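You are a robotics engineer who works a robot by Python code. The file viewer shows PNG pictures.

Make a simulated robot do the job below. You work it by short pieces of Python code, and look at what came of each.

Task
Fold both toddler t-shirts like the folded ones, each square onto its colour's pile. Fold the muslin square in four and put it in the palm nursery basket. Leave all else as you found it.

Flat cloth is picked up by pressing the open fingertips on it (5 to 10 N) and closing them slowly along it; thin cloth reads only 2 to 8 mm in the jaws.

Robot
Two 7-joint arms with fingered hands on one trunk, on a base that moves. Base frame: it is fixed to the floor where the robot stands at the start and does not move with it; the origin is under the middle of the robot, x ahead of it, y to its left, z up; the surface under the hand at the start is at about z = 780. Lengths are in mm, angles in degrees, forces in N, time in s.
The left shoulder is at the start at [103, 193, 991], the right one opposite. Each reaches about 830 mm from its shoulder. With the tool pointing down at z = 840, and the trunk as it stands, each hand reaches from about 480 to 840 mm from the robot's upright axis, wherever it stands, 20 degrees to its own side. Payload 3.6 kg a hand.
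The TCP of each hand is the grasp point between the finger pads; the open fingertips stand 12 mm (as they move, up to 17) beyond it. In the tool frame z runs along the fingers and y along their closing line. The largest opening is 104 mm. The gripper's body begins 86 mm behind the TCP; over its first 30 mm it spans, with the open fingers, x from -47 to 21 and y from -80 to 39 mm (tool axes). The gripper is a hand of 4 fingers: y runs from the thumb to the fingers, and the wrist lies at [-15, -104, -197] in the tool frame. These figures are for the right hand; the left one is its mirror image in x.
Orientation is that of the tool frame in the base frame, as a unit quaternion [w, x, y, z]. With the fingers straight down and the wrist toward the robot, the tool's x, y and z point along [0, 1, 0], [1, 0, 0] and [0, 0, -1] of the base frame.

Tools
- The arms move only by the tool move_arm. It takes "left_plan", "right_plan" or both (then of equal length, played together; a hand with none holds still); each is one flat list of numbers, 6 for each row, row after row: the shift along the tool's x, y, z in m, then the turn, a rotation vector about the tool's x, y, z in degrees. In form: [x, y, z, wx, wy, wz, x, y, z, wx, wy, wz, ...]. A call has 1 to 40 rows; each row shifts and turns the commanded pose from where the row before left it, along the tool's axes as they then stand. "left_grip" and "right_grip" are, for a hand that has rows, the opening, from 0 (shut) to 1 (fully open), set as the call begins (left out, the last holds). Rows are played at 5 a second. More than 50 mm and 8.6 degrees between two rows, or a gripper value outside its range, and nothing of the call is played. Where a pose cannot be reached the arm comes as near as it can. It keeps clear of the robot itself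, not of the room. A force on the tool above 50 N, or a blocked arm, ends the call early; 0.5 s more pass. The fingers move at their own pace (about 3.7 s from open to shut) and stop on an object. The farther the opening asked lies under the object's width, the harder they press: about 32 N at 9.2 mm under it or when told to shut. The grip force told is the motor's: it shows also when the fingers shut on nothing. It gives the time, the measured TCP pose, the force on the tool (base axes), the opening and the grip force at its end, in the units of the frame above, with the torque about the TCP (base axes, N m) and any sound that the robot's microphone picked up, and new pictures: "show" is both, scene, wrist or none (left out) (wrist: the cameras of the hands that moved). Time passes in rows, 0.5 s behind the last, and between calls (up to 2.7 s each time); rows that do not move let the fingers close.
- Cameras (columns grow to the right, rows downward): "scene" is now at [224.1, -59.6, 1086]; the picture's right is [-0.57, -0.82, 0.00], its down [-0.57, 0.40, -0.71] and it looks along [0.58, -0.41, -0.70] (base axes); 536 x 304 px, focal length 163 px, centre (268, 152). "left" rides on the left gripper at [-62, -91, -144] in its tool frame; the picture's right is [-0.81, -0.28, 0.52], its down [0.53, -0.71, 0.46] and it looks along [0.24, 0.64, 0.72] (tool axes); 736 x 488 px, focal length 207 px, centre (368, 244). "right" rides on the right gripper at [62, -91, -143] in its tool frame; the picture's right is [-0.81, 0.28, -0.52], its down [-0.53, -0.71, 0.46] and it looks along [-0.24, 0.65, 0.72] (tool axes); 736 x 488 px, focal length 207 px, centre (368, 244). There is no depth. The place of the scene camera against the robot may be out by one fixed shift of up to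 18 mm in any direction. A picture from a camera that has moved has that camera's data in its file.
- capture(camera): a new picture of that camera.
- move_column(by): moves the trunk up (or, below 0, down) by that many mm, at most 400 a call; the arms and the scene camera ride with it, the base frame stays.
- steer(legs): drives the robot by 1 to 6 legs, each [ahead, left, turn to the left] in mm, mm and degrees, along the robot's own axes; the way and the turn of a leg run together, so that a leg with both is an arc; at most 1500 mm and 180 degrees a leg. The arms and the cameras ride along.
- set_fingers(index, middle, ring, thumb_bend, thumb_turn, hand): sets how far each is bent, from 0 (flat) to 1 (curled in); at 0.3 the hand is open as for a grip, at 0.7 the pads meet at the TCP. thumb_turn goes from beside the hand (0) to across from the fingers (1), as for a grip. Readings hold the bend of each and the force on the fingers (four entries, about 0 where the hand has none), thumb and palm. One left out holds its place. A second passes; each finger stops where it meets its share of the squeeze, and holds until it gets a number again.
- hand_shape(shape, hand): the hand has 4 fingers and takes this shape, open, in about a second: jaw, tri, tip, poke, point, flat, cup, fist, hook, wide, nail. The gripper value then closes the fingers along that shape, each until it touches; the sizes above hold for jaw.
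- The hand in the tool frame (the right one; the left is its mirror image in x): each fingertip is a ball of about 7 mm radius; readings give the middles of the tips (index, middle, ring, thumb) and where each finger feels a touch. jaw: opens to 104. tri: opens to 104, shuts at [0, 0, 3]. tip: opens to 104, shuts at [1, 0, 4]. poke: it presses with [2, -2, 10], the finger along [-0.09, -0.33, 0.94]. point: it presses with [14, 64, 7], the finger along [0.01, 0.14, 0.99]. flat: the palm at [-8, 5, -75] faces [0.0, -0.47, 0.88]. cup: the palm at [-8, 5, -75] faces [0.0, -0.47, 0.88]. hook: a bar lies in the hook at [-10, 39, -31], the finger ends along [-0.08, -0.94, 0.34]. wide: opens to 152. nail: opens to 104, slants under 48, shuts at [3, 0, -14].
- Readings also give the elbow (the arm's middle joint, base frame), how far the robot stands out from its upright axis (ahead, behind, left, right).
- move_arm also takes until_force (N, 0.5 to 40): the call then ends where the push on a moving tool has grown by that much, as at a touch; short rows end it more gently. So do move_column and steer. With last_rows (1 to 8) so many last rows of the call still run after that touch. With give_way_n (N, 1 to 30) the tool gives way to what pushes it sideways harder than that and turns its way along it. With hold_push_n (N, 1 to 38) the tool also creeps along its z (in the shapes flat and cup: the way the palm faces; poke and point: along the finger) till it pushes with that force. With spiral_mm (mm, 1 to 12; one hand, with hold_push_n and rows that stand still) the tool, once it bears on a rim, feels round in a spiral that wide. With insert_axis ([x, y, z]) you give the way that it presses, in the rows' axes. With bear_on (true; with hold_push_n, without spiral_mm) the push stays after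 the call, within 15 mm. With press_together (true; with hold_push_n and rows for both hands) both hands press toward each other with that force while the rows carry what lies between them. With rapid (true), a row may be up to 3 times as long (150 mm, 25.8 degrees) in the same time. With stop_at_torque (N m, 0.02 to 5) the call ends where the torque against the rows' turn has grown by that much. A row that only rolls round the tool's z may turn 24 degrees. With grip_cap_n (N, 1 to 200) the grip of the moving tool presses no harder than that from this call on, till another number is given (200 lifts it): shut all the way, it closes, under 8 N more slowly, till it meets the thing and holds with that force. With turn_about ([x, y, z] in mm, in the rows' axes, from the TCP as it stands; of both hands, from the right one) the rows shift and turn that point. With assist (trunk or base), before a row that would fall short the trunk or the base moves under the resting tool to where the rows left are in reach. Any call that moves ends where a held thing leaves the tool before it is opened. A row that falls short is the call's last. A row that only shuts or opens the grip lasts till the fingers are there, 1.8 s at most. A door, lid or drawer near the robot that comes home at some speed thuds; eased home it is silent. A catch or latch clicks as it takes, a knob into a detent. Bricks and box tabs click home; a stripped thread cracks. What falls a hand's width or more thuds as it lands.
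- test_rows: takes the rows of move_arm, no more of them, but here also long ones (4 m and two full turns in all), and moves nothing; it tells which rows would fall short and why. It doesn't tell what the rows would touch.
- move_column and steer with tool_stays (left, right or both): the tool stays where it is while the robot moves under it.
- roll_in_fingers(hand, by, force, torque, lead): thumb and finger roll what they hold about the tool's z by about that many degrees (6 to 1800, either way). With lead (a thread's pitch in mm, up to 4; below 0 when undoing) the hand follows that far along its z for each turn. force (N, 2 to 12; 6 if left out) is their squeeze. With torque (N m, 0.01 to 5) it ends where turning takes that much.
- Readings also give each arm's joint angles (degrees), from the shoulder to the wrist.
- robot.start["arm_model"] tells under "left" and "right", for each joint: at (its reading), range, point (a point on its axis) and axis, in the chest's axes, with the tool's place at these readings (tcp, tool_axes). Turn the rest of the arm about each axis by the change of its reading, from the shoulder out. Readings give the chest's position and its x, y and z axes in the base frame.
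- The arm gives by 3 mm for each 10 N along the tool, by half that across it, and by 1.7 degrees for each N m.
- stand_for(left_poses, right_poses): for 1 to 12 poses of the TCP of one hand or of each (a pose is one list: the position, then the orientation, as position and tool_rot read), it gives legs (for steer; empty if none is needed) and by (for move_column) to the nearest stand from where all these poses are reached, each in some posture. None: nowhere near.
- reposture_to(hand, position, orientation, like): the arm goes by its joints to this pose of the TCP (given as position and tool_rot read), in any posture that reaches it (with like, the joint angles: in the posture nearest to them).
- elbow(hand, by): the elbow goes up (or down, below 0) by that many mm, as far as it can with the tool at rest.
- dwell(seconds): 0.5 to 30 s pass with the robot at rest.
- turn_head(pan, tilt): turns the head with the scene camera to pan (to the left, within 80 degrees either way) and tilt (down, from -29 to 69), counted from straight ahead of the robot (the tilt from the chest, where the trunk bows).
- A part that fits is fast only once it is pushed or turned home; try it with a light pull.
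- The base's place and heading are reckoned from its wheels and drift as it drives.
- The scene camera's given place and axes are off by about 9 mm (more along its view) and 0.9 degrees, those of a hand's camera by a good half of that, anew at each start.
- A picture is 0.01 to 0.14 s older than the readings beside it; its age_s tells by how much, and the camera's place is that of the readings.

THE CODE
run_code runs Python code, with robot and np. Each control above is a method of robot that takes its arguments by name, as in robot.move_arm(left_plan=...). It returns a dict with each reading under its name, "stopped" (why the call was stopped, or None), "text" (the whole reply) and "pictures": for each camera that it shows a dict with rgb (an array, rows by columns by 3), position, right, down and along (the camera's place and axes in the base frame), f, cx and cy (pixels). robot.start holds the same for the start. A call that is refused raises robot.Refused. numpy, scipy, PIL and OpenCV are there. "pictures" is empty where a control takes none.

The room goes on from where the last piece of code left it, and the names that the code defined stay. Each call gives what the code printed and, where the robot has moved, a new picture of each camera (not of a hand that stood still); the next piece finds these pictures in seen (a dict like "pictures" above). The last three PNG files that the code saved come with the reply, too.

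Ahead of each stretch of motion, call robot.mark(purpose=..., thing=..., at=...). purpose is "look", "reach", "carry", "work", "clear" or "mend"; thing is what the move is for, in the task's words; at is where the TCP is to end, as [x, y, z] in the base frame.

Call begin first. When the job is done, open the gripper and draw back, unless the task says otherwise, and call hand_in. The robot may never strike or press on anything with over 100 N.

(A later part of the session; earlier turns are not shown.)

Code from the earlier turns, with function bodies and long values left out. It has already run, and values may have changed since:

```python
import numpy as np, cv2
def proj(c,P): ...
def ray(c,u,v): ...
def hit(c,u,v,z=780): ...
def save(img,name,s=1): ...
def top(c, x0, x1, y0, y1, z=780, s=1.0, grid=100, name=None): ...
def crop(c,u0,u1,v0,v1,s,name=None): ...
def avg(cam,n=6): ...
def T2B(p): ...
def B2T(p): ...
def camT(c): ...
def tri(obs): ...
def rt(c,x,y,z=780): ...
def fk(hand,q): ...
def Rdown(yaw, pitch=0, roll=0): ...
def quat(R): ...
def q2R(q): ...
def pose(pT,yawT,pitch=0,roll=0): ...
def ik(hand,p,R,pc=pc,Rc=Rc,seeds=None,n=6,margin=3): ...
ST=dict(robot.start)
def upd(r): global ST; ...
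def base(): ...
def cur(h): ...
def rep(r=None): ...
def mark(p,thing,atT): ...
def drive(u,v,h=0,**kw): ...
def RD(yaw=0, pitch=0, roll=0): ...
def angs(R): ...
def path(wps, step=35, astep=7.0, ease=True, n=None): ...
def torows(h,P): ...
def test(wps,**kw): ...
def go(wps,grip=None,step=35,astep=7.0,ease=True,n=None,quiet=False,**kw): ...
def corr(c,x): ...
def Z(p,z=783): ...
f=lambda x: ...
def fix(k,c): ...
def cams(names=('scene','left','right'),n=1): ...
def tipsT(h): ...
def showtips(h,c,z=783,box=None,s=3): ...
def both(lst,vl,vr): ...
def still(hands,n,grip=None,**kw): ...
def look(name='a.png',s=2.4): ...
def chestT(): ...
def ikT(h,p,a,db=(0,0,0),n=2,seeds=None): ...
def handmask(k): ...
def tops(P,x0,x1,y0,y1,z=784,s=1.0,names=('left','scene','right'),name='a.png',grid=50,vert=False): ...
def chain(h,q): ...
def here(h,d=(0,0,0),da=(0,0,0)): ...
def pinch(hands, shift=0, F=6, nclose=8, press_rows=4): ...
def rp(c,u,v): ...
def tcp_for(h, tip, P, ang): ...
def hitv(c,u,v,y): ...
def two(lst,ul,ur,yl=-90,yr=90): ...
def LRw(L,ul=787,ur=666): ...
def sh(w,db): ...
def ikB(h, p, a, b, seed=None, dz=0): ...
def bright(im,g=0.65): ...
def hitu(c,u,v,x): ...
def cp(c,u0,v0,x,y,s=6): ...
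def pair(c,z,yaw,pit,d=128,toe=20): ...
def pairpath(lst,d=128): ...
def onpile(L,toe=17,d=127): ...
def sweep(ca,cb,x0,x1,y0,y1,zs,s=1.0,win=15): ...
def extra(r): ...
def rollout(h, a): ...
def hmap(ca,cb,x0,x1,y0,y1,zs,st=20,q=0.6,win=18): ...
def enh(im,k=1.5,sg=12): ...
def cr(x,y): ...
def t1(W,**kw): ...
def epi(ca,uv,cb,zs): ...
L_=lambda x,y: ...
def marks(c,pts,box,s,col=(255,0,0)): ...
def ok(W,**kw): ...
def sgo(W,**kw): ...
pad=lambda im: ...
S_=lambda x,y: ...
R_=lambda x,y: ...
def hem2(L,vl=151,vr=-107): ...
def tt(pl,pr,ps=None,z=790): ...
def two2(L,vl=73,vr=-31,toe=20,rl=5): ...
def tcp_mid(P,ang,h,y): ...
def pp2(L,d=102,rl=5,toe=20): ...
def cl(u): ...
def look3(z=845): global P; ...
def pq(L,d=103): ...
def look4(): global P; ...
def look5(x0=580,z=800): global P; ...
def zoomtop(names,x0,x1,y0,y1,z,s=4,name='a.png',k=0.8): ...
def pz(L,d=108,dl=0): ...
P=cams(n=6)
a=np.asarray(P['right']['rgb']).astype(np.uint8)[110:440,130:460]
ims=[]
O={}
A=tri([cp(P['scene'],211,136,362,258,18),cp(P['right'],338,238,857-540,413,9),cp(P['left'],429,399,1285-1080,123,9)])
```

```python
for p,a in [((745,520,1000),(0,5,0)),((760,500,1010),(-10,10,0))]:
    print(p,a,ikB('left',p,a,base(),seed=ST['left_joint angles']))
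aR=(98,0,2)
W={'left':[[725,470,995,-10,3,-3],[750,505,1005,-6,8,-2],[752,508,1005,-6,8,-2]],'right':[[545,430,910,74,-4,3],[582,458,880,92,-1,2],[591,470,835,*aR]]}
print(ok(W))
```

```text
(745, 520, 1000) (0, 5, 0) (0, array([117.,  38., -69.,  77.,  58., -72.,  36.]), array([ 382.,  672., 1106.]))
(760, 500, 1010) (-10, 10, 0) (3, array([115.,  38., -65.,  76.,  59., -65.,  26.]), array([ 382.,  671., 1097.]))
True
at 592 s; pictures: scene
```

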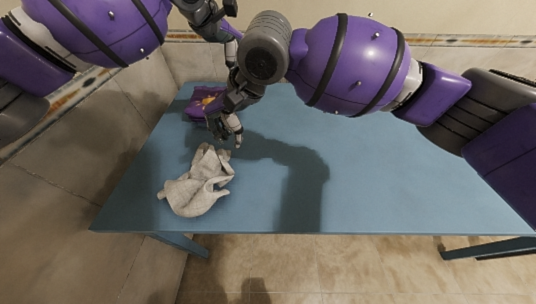

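```python
mark('reach','muslin square',[591,470,792])
r=sgo(W,grip={'right':0.17,'left':0.27},step=25)
print(B2T(ST['left_elbow']),tipsT('right').round())
P=cams(n=4)
a=np.asarray(P['right']['rgb']).astype(np.uint8)[190:370,270:450]
b=np.asarray(P['left']['rgb']).astype(np.uint8)[308:488,480:660]
save(np.hstack([cv2.resize(x,None,fx=4.5,fy=4.5,interpolation=cv2.INTER_CUBIC) for x in (a,b)]),'b.png')
zoomtop(('scene','right'),520,650,410,540,785,s=5)
```

```text
l [ 751.8  508.  1005. ] ang [-6.  8. -2.] F [ 0.4 -0.2  0.1] w 28.5 gf 0.0 ff [0.0, 0.0, 0.0, 0.1, 0.0, 0.0]
r [591.  470.  835.4] ang [98. -0.  2.] F [ 0.  -0.4  0.1] w 16.9 gf 0.1 ff [0.0, 0.0, 0.1, 0.1, 0.0, 0.0]
t 594.2 base [ 49.5 301.4   1.1] chest [ 109.  304. 1127.]
[ 378.68111855  676.00932719 1108.        ] [[584. 484. 831.]
 [599. 488. 831.]
 [616. 489. 834.]
 [593. 454. 833.]]
at 594 s; pictures: scene, right, left, b.png, a.png
```

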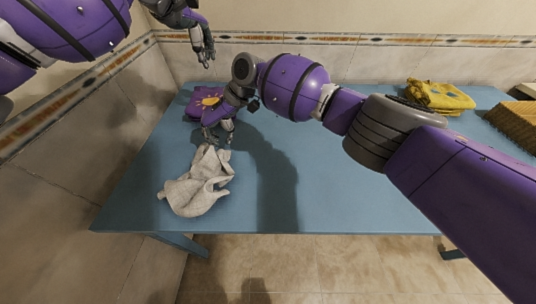

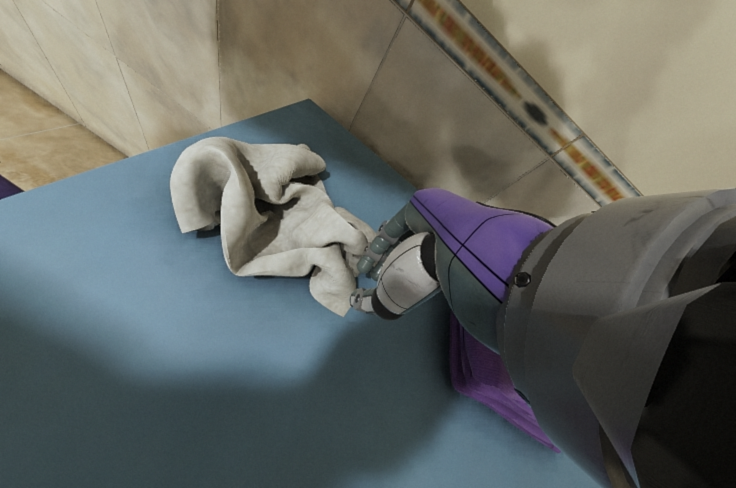

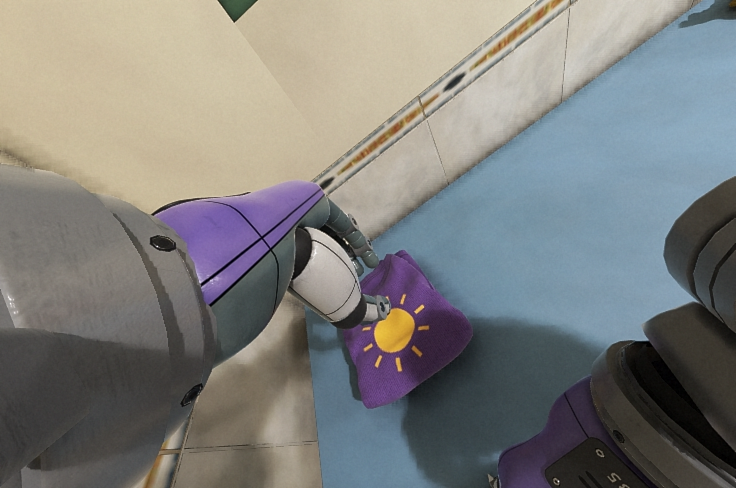

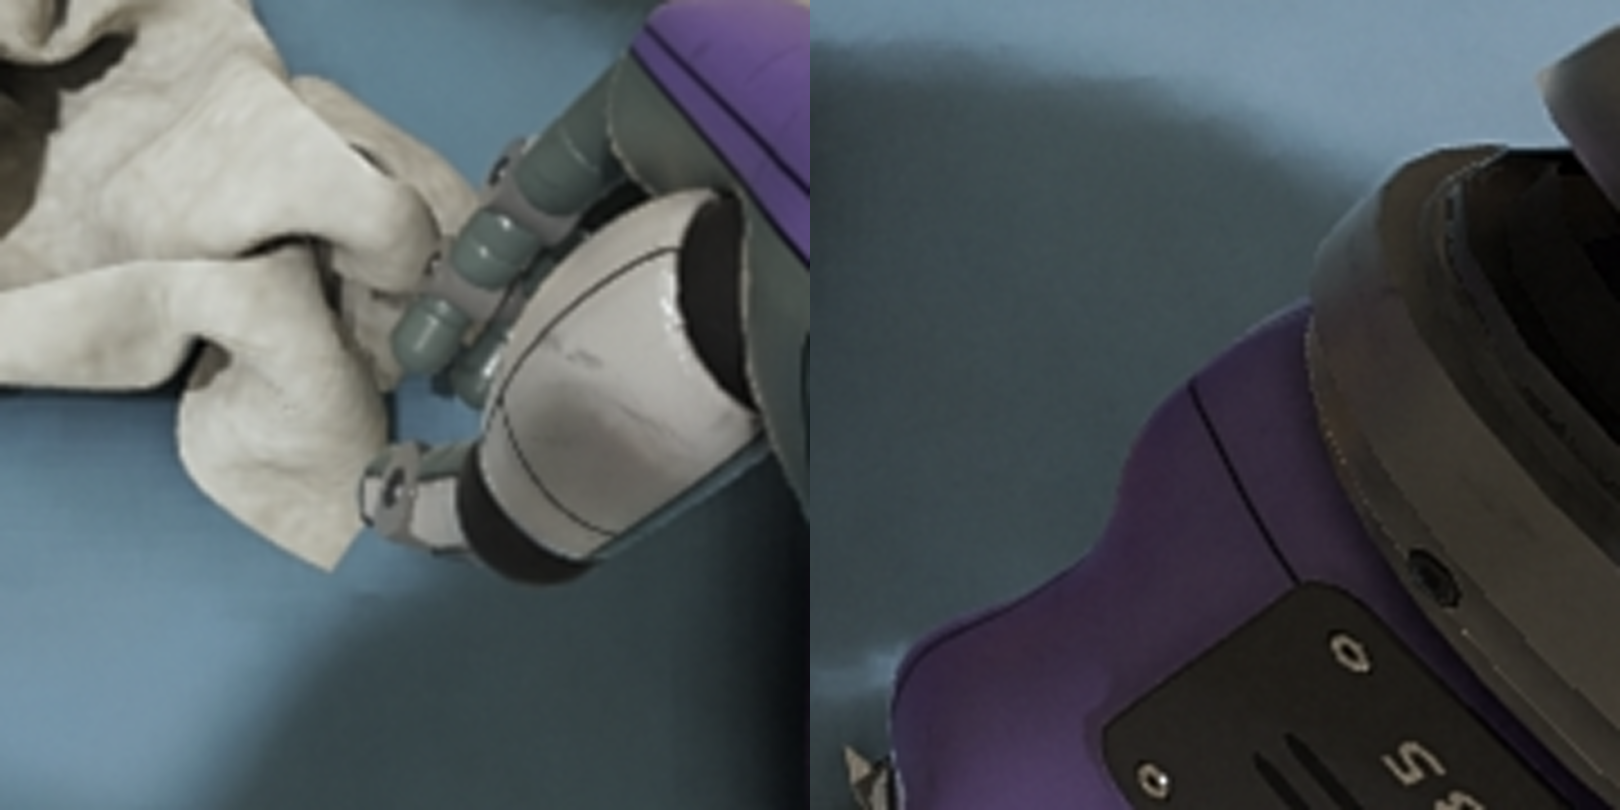

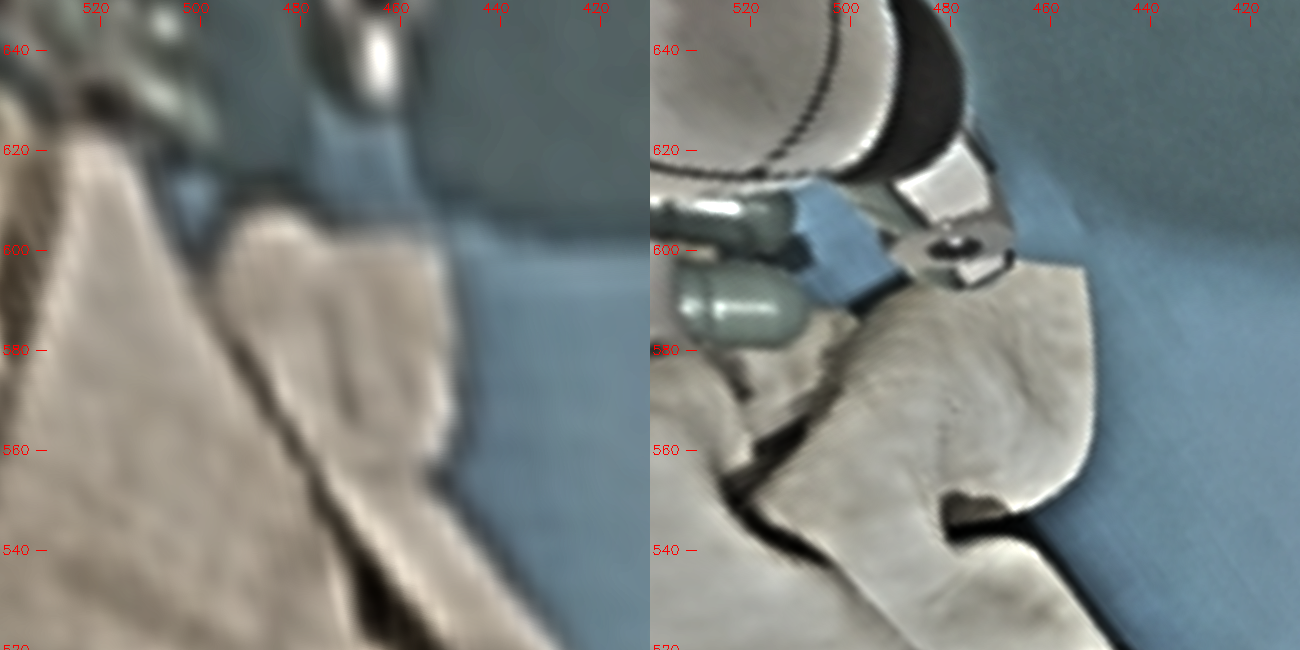

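```python
r=sgo({'right':[[589,472,803,*aR]]},step=12,quiet=True)
r=go({'right':[here('right',(0,0,-16))]},step=3,until_force=1.5,ease=False)
r=pinch(['right'],shift=0,F=6,press_rows=3)
mark('carry','muslin square',[560,250,1200])
r=go({'right':[here('right',(0,-8,45))]},step=12)
P=cams(n=3)
a=np.asarray(P['right']['rgb']).astype(np.uint8)[170:370,240:440]
save(cv2.resize(a,None,fx=4.5,fy=4.5,interpolation=cv2.INTER_CUBIC),'b.png')
```

```text
STOPPED: stopped in row 6 (right hand): the force on the tool changed by as much as was asked; the commanded pose now lies on the row's line, as far along as the tool got
l [ 751.9  507.9 1005.5] ang [-6.  8. -2.] F [ 0.4 -0.4  0.2] w 28.5 gf 0.1 ff [0.1, 0.1, 0.1, 0.0, 0.1, 0.0]
r [589.2 471.9 793.5] ang [98.  0.  2.] F [-0.1 -0.3  0.8] w 16.9 gf 0.0 ff [0.1, 0.0, 0.0, 0.1, 0.1, 0.0]
t 597.3 base [ 49.5 301.4   1.1] chest [ 109.  303. 1126.]
pressed [([589.4, 472.5, 793.1], 6.2)]
l [ 751.7  507.9 1005.8] ang [-6.  8. -2.] F [ 0.2 -0.5  0.3] w 28.5 gf 0.0 ff [0.0, 0.1, 0.0, 0.0, 0.1, 0.0]
r [589.2 472.3 793.3] ang [98.  0.  2.] F [0.6 0.  5.5] w 0.0 gf 31.9 ff [0.1, 0.0, 0.1, 0.1, 0.1, 0.0]
t 600.1 base [ 49.6 301.4   1.1] chest [ 109.  303. 1127.]
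l [ 752.   508.  1005.5] ang [-6.  8. -2.] F [ 0.3 -0.5  0.3] w 28.5 gf 0.0 ff [0.0, 0.1, 0.0, 0.1, 0.1, 0.0]
r [589.5 463.6 835.4] ang [98. -0.  2.] F [ 0.2 -0.2 -0.1] w 0.0 gf 32.5 ff [0.0, 0.0, 0.0, 0.0, 0.0, 0.0]
t 601.8 base [ 49.5 301.4   1.1] chest [ 109.  304. 1126.]
at 602 s; pictures: scene, right, b.png
```

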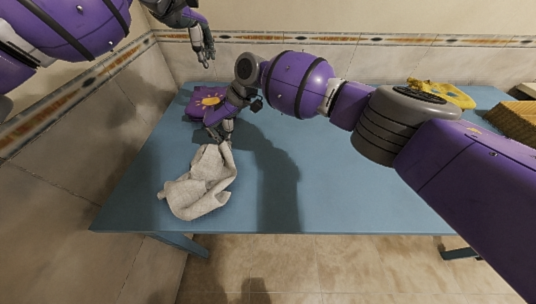

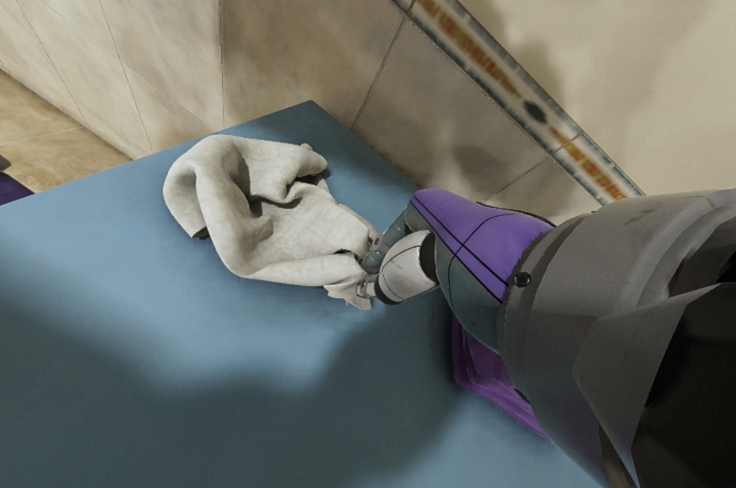

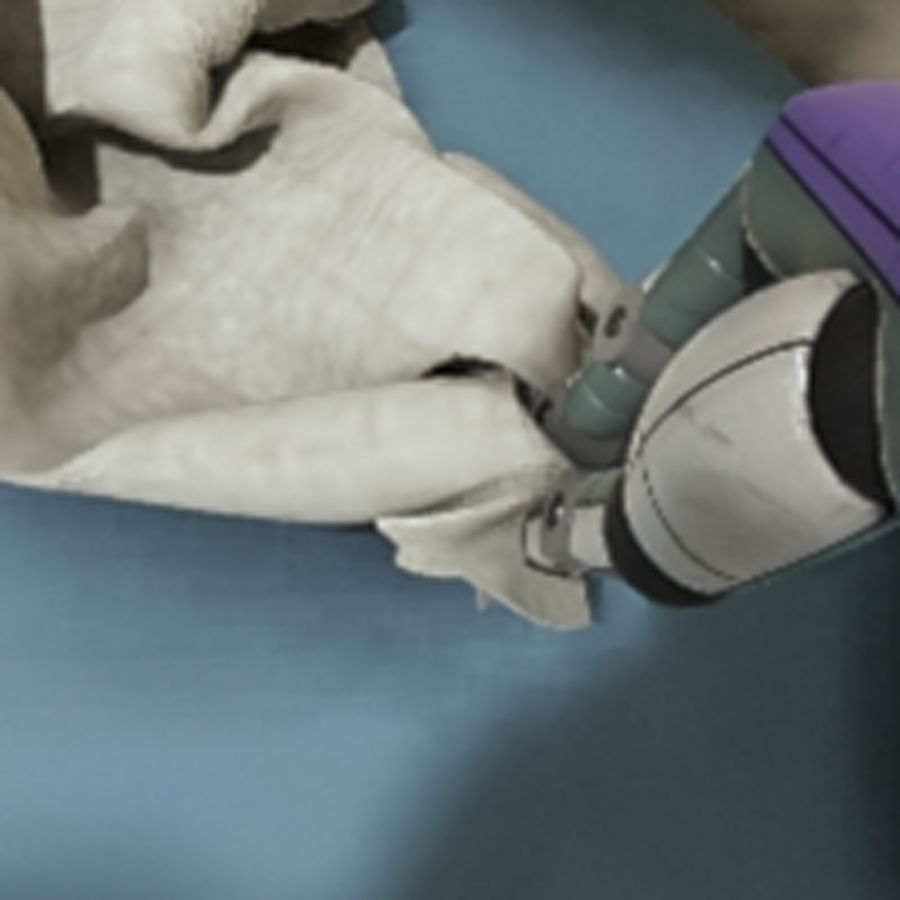

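```python
W={'right':[[595,420,950,88,0,3],[600,330,1110,65,3,5],[600,240,1270,45,10,8]]}
r=sgo(W,step=30)
P=cams(n=3)
save(cv2.resize(np.asarray(P['scene']['rgb']).astype(np.uint8),None,fx=2.5,fy=2.5,interpolation=cv2.INTER_CUBIC),'a.png')
```

```text
l [ 752.1  508.  1005.4] ang [-6.  8. -2.] F [ 0.6 -0.5  0.2] w 28.5 gf 0.0 ff [0.0, 0.0, 0.1, 0.0, 0.0, 0.0]
r [ 600.7  238.5 1269.3] ang [45. 10.  8.] F [-0.1 -0.1 -0.4] w 0.0 gf 31.9 ff [0.1, 0.1, 0.0, 0.0, 0.0, 0.1]
t 606.5 base [ 49.5 301.4   1.1] chest [ 109.  304. 1126.]
at 608 s; pictures: scene, right, a.png
```

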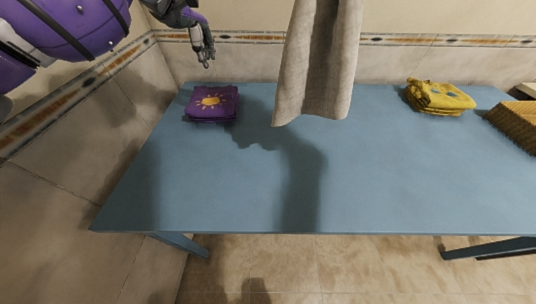

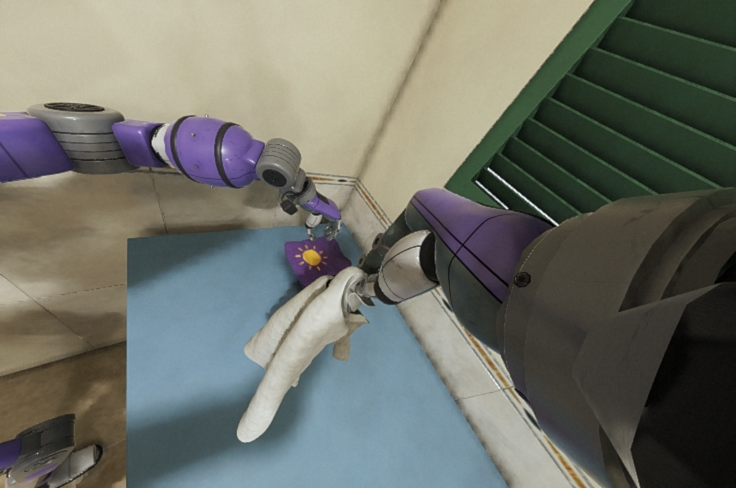

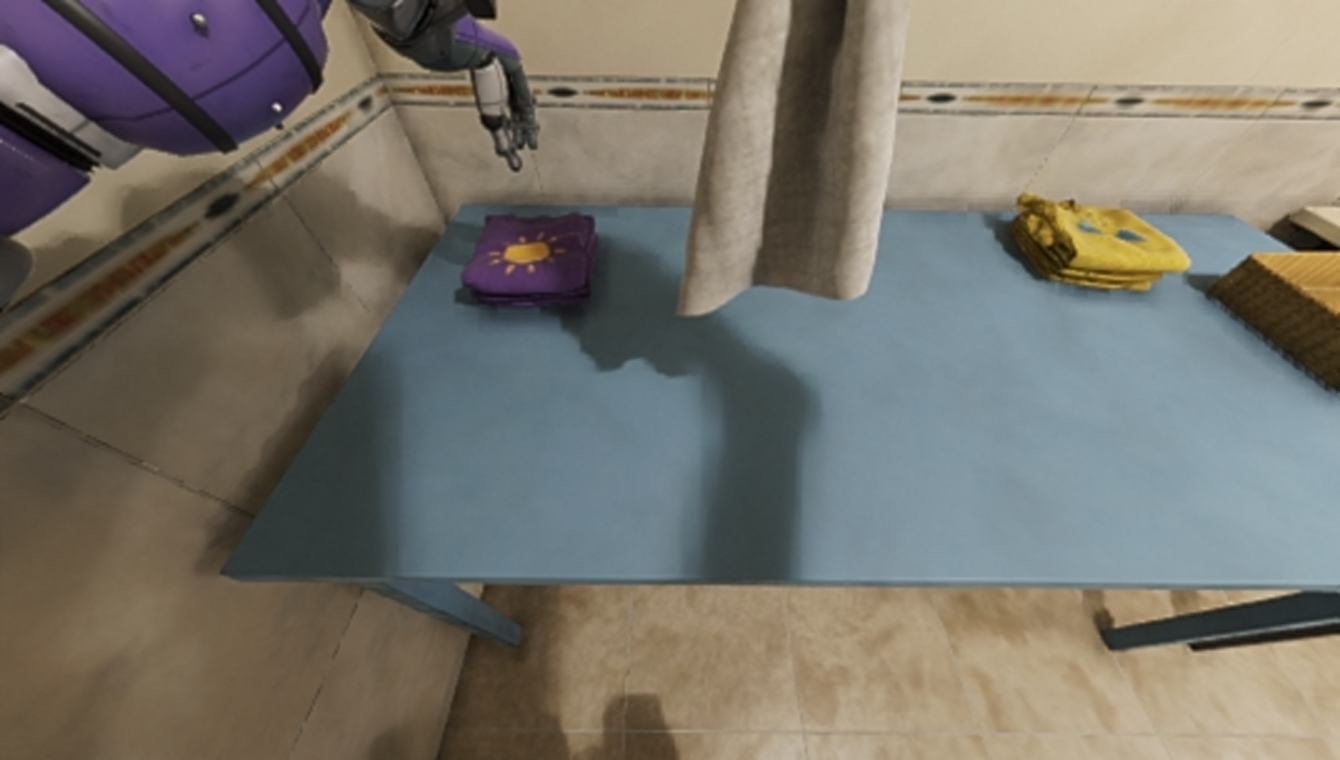

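```python
mark('carry','muslin square',[610,-20,1270])
r=drive(60,40,0)
pr=cur('right')[0];print(pr,cur('left')[0])
mark('reach','muslin square',[580,pr[1]+200,980])
W={'left':[[690,pr[1]+270,1000,-8,4,-30],[590,pr[1]+215,985,-10,0,-65]]}
r=sgo(W,grip=0.3)
P=cams(n=4)
save(cv2.resize(np.asarray(P['scene']['rgb']).astype(np.uint8)[0:200,130:400],None,fx=5,fy=5,interpolation=cv2.INTER_CUBIC),'a.png')
```

```text
l [ 765.5  227.1 1005.5] ang [-7.  8. -2.] F [ 0.4 -0.3  0. ] w 28.5 gf 0.0 ff [0.0, 0.1, 0.1, 0.0, 0.0, 0.0]
r [ 609.1  -39.6 1269.3] ang [44. 10.  8.] F [0.2 0.  0. ] w 0.0 gf 32.0 ff [0.0, 0.0, 0.0, 0.0, 0.0, 0.1]
t 610.8 base [58.1 33.6  0. ] chest [ 119.   34. 1126.]
[ 609.07795645  -39.62389387 1269.3       ] [ 765.53625572  227.0972725  1005.5       ]
l [590.2 174.3 985.7] ang [-10.   0. -65.] F [ 0.5 -0.2  0.2] w 31.5 gf 0.0 ff [0.1, 0.0, 0.0, 0.1, 0.1, 0.0]
r [ 609.3  -40.7 1269.3] ang [44. 10.  8.] F [ 0.2 -0.2 -0.3] w 0.0 gf 32.1 ff [0.0, 0.0, 0.0, 0.1, 0.0, 0.0]
t 614.2 base [58.1 33.4  0. ] chest [ 119.   33. 1126.]
at 614 s; pictures: scene, right, left, a.png
```

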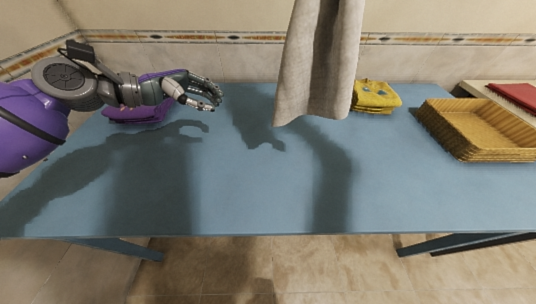

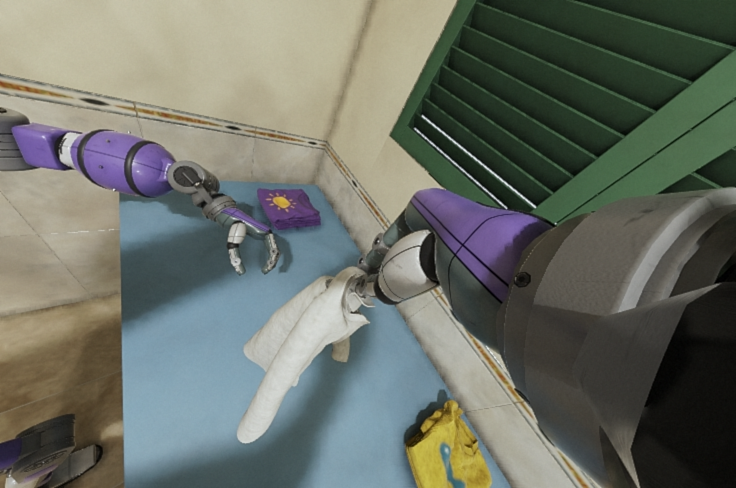

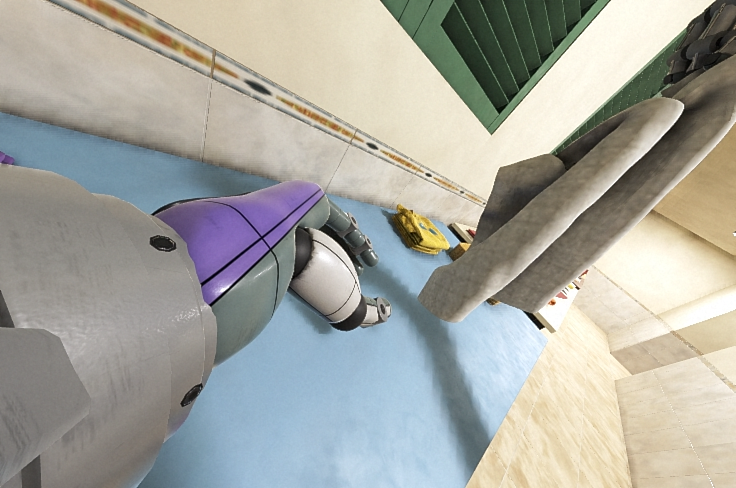

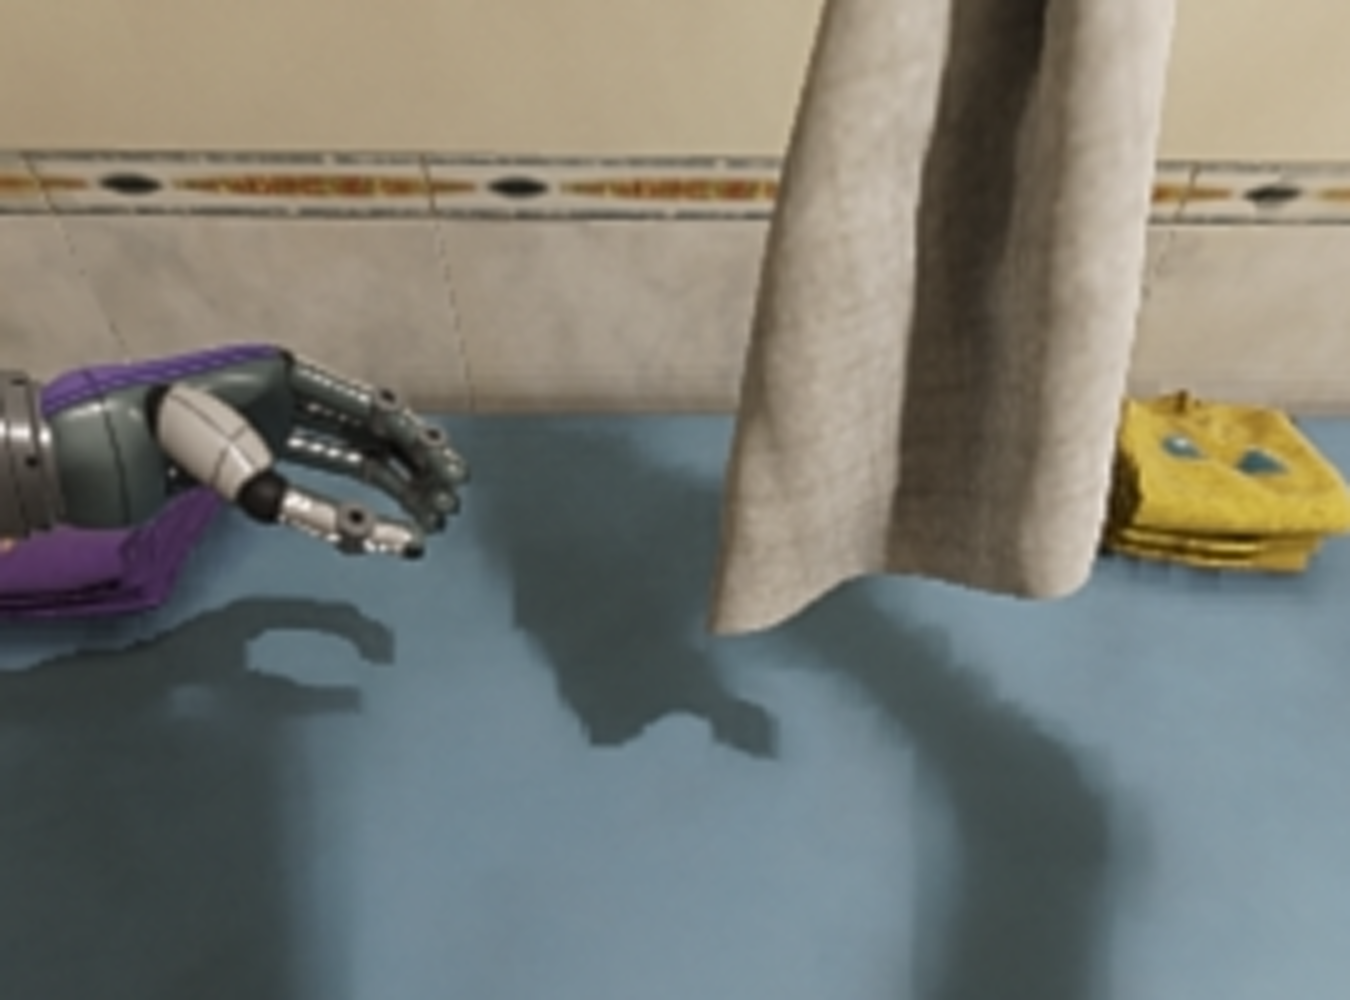

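```python
P=cams(n=8)
a=np.asarray(P['left']['rgb']).astype(np.uint8)[30:340,400:736]
save(cv2.resize(enh(a,0.8,15),None,fx=3.6,fy=3.6,interpolation=cv2.INTER_CUBIC),'a.png')
b=np.asarray(P['right']['rgb']).astype(np.uint8)[240:460,220:420]
save(cv2.resize(enh(b,1.2,12),None,fx=5,fy=5,interpolation=cv2.INTER_CUBIC),'b.png')
print(P['left']['position'],P['right']['position'],P['scene']['position'])
```

```text
[ 517.97560572  292.28534326 1103.9       ] [ 496.05713122  -91.40712536 1401.7       ] [ 267.15537511   47.2181178  1199.16388814]
at 614 s; pictures: a.png, b.png
```

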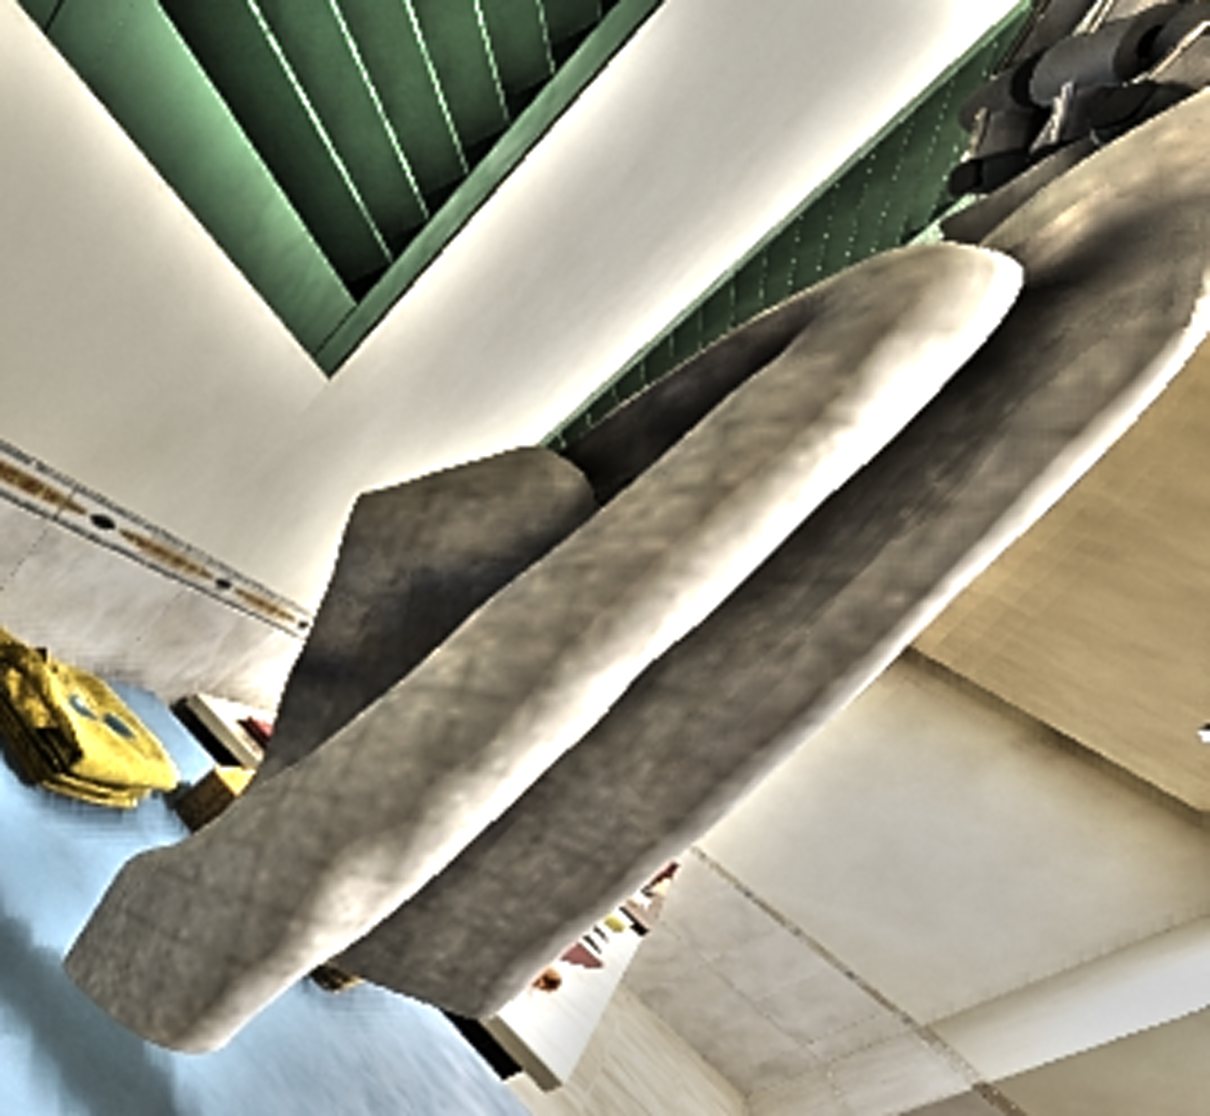

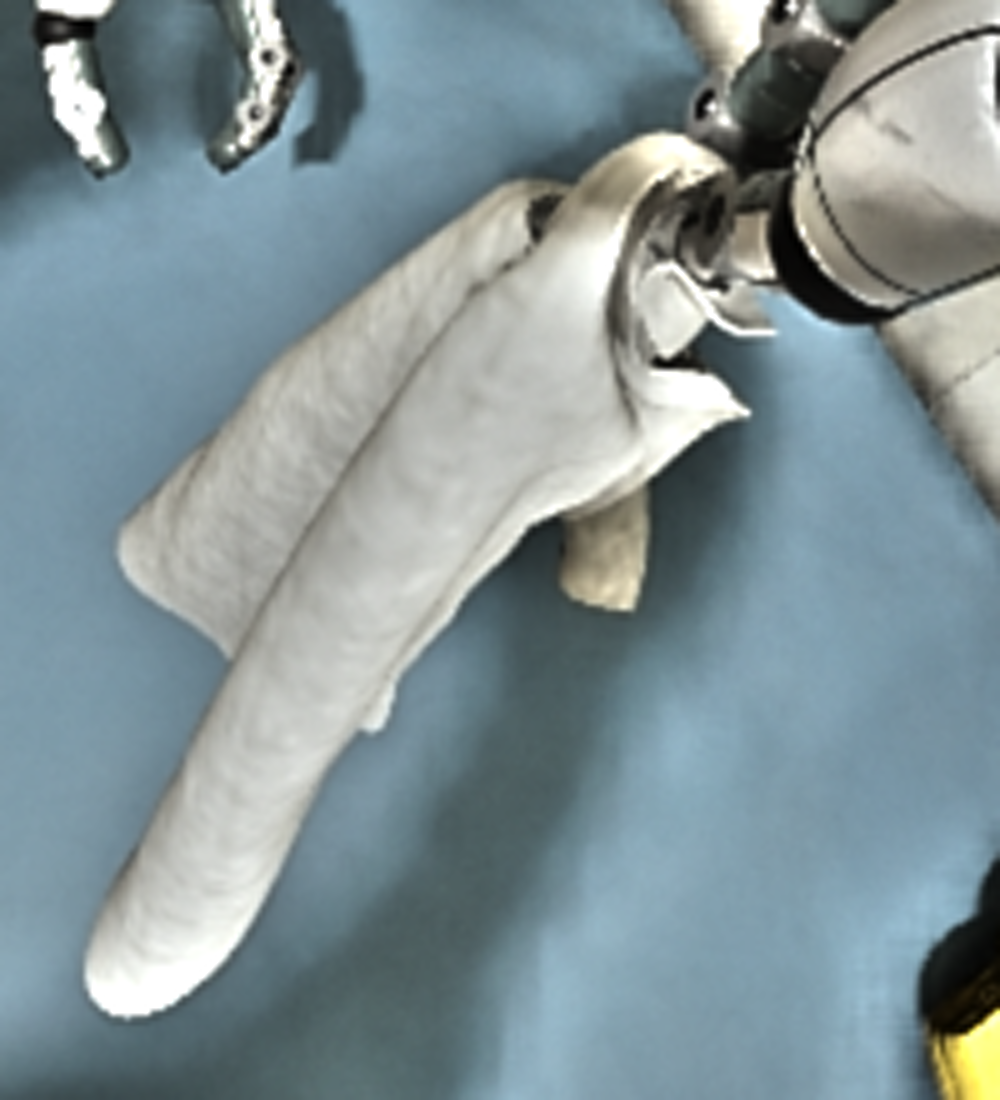

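```python
Lp=lambda x,y: cp(P['left'],400,30,x,y,3.6)
Rp=lambda x,y: cp(P['right'],220,240,x,y,5)
Sp=lambda x,y: cp(P['scene'],130,0,x,y,5)
print('near pleat bottom',tri([Lp(480,1017),Rp(115,1015),Sp(1065,597)]))
print('middle pleat bottom',tri([Lp(200,1050),Rp(125,565),Sp(712,632)]))
print('far corner',tri([Lp(358,495),Rp(633,608)]),tri([Lp(540,447),Rp(565,590)]))
print('low corner',tri([Lp(65,968),Rp(378,730)]),tri([Lp(135,855),Rp(378,730)]))
print('mid top',tri([Lp(1000,255),Rp(520,182)]))
print(tipsT('right').round())
```

```text
near pleat bottom (array([ 512.8,  -91.2, 1002. ]), array([2.6, 3.3, 1.1]))
middle pleat bottom (array([543.9,  33.5, 955.1]), array([2.5, 5.5, 6.4]))
far corner (array([ 666.5,  -62.9, 1107.4]), array([28.9, 28.9])) (array([ 628.8,  -56.5, 1151.4]), array([25.7, 25.7]))
low corner (array([623.2, -53.8, 868.4]), array([3.6, 3.6])) (array([625.1, -54.7, 938.1]), array([15.3, 15.3]))
mid top (array([ 594. ,   -2.9, 1226.1]), array([1.7, 1.7]))
[[ 608.  -31. 1267.]
 [ 616.  -47. 1266.]
 [ 629.  -60. 1264.]
 [ 607.  -44. 1265.]]
at 614 s; pictures: none, as the robot has not moved
```

```python
def epi(cr,other,ts):
    c,r_=cr;Pts=np.array(c['position'])+np.outer(ts,r_);uv,d=proj(other,Pts);return Pts,uv
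imR=cv2.resize(enh(np.asarray(P['right']['rgb']).astype(np.uint8)[240:460,220:420],1.0,12),None,fx=5,fy=5,interpolation=cv2.INTER_CUBIC)
imS=cv2.resize(np.asarray(P['scene']['rgb']).astype(np.uint8)[0:220,230:400],None,fx=5,fy=5,interpolation=cv2.INTER_CUBIC)
for (x,y),col in zip([(358,495),(540,447),(65,968),(135,855)],[(255,0,0),(0,200,0),(0,0,255),(255,0,255)]):
    ts=np.arange(260,520,20.)
    Pts,uv=epi(Lp(x,y),P['right'],ts);_,us=epi(Lp(x,y),P['scene'],ts)
    for t,p,q in zip(ts,uv,us):
        a=(int((p[0]-220+.5)*5),int((p[1]-240+.5)*5));cv2.circle(imR,a,3,col,-1);cv2.putText(imR,'%d'%t,(a[0]+4,a[1]),0,0.4,col,1)
        a=(int((q[0]-230+.5)*5),int((q[1]+.5)*5));cv2.circle(imS,a,3,col,-1);cv2.putText(imS,'%d'%t,(a[0]+4,a[1]),0,0.4,col,1)
    print((x,y),[(int(t),*p.round().astype(int).tolist()) for t,p in zip(ts[2::2],Pts[2::2])])
save(np.hstack([imR,imS]),'a.png')
```

```text
(358, 495) [(300, 652, 24, 1116), (340, 670, -11, 1118), (380, 688, -47, 1119), (420, 706, -83, 1121), (460, 724, -119, 1122), (500, 742, -154, 1124)]
(540, 447) [(300, 626, 16, 1151), (340, 640, -21, 1157), (380, 654, -57, 1163), (420, 669, -94, 1170), (460, 683, -131, 1176), (500, 698, -168, 1182)]
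(65, 968) [(300, 589, 51, 940), (340, 598, 19, 918), (380, 608, -13, 896), (420, 617, -45, 874), (460, 626, -77, 852), (500, 636, -109, 830)]
(135, 855) [(300, 609, 34, 982), (340, 622, -1, 966), (380, 634, -35, 950), (420, 646, -70, 933), (460, 658, -104, 917), (500, 670, -138, 901)]
at 614 s; pictures: a.png
```

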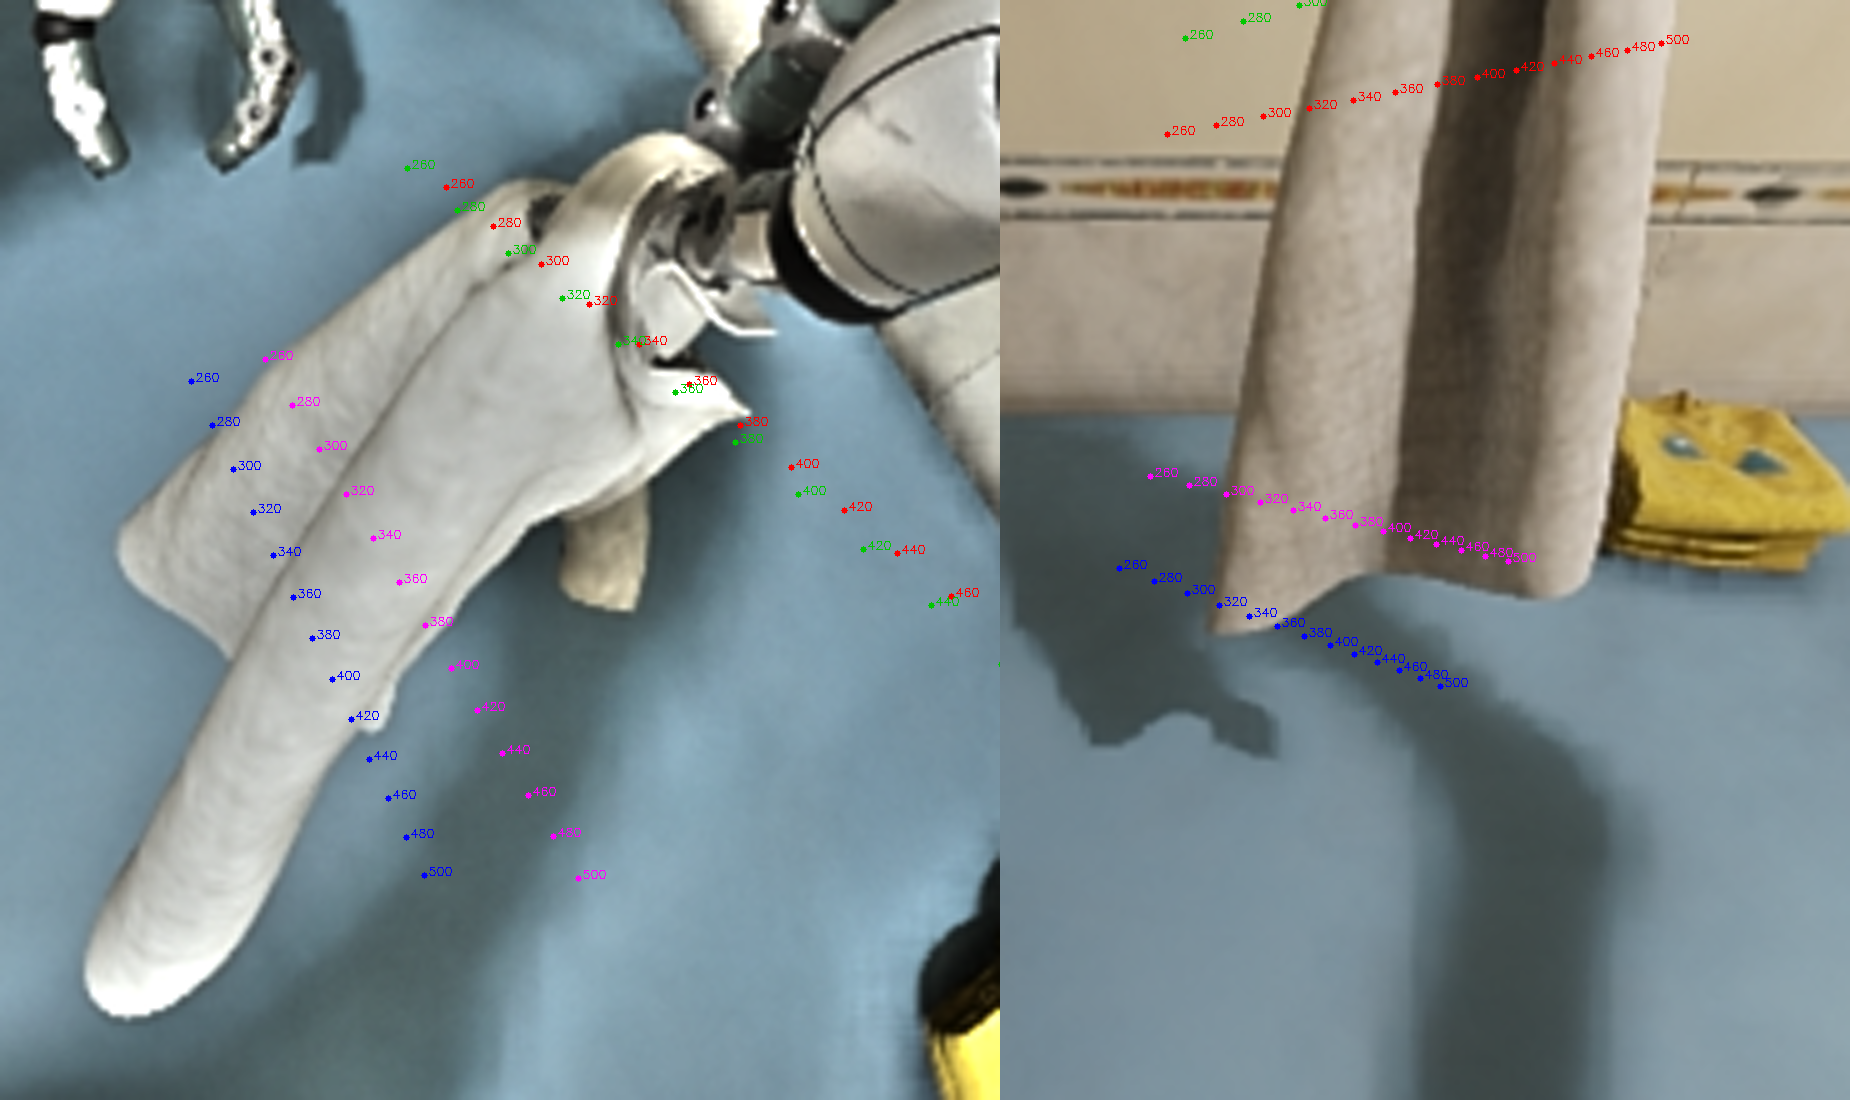

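```python
mark('look','muslin square',[600,-50,1270])
W={'right':[[600,-50,1270,118,0,15]]}
r=sgo(W,astep=6)
r=robot.dwell(seconds=0.7);upd(r)
def lookH():
    global P
    P=cams(n=6)
    a=np.asarray(P['left']['rgb']).astype(np.uint8)[20:400,380:736]
    save(cv2.resize(enh(a,0.6,15),None,fx=3,fy=3,interpolation=cv2.INTER_CUBIC),'a.png')
    b=np.asarray(P['right']['rgb']).astype(np.uint8)[220:470,200:450]
    s_=np.asarray(P['scene']['rgb']).astype(np.uint8)[0:200,220:400]
    save(np.hstack([cv2.resize(enh(b,1.0,12),None,fx=4,fy=4,interpolation=cv2.INTER_CUBIC),cv2.resize(enh(s_,0.6,12),None,fx=5,fy=5,interpolation=cv2.INTER_CUBIC)]),'b.png')
lookH()
Lp=lambda x,y: cp(P['left'],380,20,x,y,3)
Rp=lambda x,y: cp(P['right'],200,220,x,y,4)
Sp=lambda x,y: cp(P['scene'],220,0,x-1000,y,5)
```

```text
15 rows: right hand would fall short: row 8, 9, 10, 11, 12, 13, 14 (row 8: joint 6 at its end (1 is at the shoulder); short by 1.0 mm and 3.0 degrees; no clear posture reaches the last pose from here; it does with the base 100.0 mm ahead and 0.0 to the left and the trunk moved by 150.0; with assist the robot looks for a place from which the rows are in reach)
Traceback (most recent call last):
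  File "code173", line 3, in <module>
    r=sgo(W,astep=6)
  File "code79", line 11, in sgo
    if not ok(W,**pk): raise RuntimeError('not in reach')
                       ^^^^^^^^^^^^^^^^^^^^^^^^^^^^^^^^^^
RuntimeError: not in reach
at 614 s; pictures: scene
```

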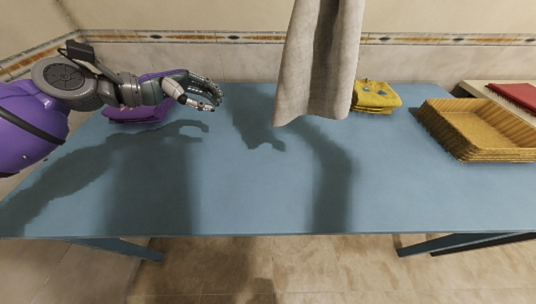

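```python
def lookH():
    global P
    P=cams(n=6)
    a=np.asarray(P['left']['rgb']).astype(np.uint8)[20:400,380:736]
    save(cv2.resize(enh(a,0.6,15),None,fx=3,fy=3,interpolation=cv2.INTER_CUBIC),'a.png')
    b=np.asarray(P['right']['rgb']).astype(np.uint8)[220:470,200:450]
    s_=np.asarray(P['scene']['rgb']).astype(np.uint8)[0:200,220:400]
    save(np.hstack([cv2.resize(enh(b,1.0,12),None,fx=4,fy=4,interpolation=cv2.INTER_CUBIC),cv2.resize(enh(s_,0.6,12),None,fx=5,fy=5,interpolation=cv2.INTER_CUBIC)]),'b.png')
Lp=lambda x,y: cp(P['left'],380,20,x,y,3)
Rp=lambda x,y: cp(P['right'],200,220,x,y,4)
Sp=lambda x,y: cp(P['scene'],220,0,x-1000,y,5)
import io,contextlib
def okq(W,**kw):
    with contextlib.redirect_stdout(io.StringIO()): return ok(W,**kw)
for a in [(115,10,-15),(115,20,-25),(115,25,0),(115,0,-30),(100,15,-10),(125,20,-30)]:
    print(a,okq({'right':[[590,-50,1260,*a]]},astep=6))
```

```text
(115, 10, -15) True
(115, 20, -25) True
(115, 25, 0) False
(115, 0, -30) True
(100, 15, -10) True
(125, 20, -30) True
at 614 s; pictures: scene
```

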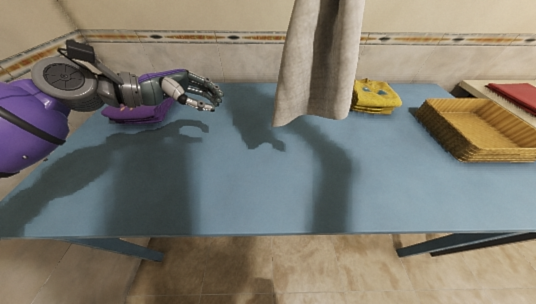

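```python
r=sgo({'right':[[590,-50,1260,115,10,-15]]},astep=6)
r=robot.dwell(seconds=0.7);upd(r)
lookH()
```

```text
l [590.3 174.6 985.5] ang [-10.  -0. -65.] F [ 0.5 -0.4  0.2] w 31.5 gf 0.0 ff [0.0, 0.1, 0.0, 0.1, 0.0, 0.0]
r [ 590.2  -49.  1259.6] ang [115.  10. -15.] F [-0.2 -0.1 -0.3] w 0.0 gf 32.2 ff [0.0, 0.0, 0.0, 0.0, 0.0, 0.0]
t 617.7 base [58.1 33.4  0. ] chest [ 119.   34. 1127.]
at 619 s; pictures: scene, right, a.png, b.png
```

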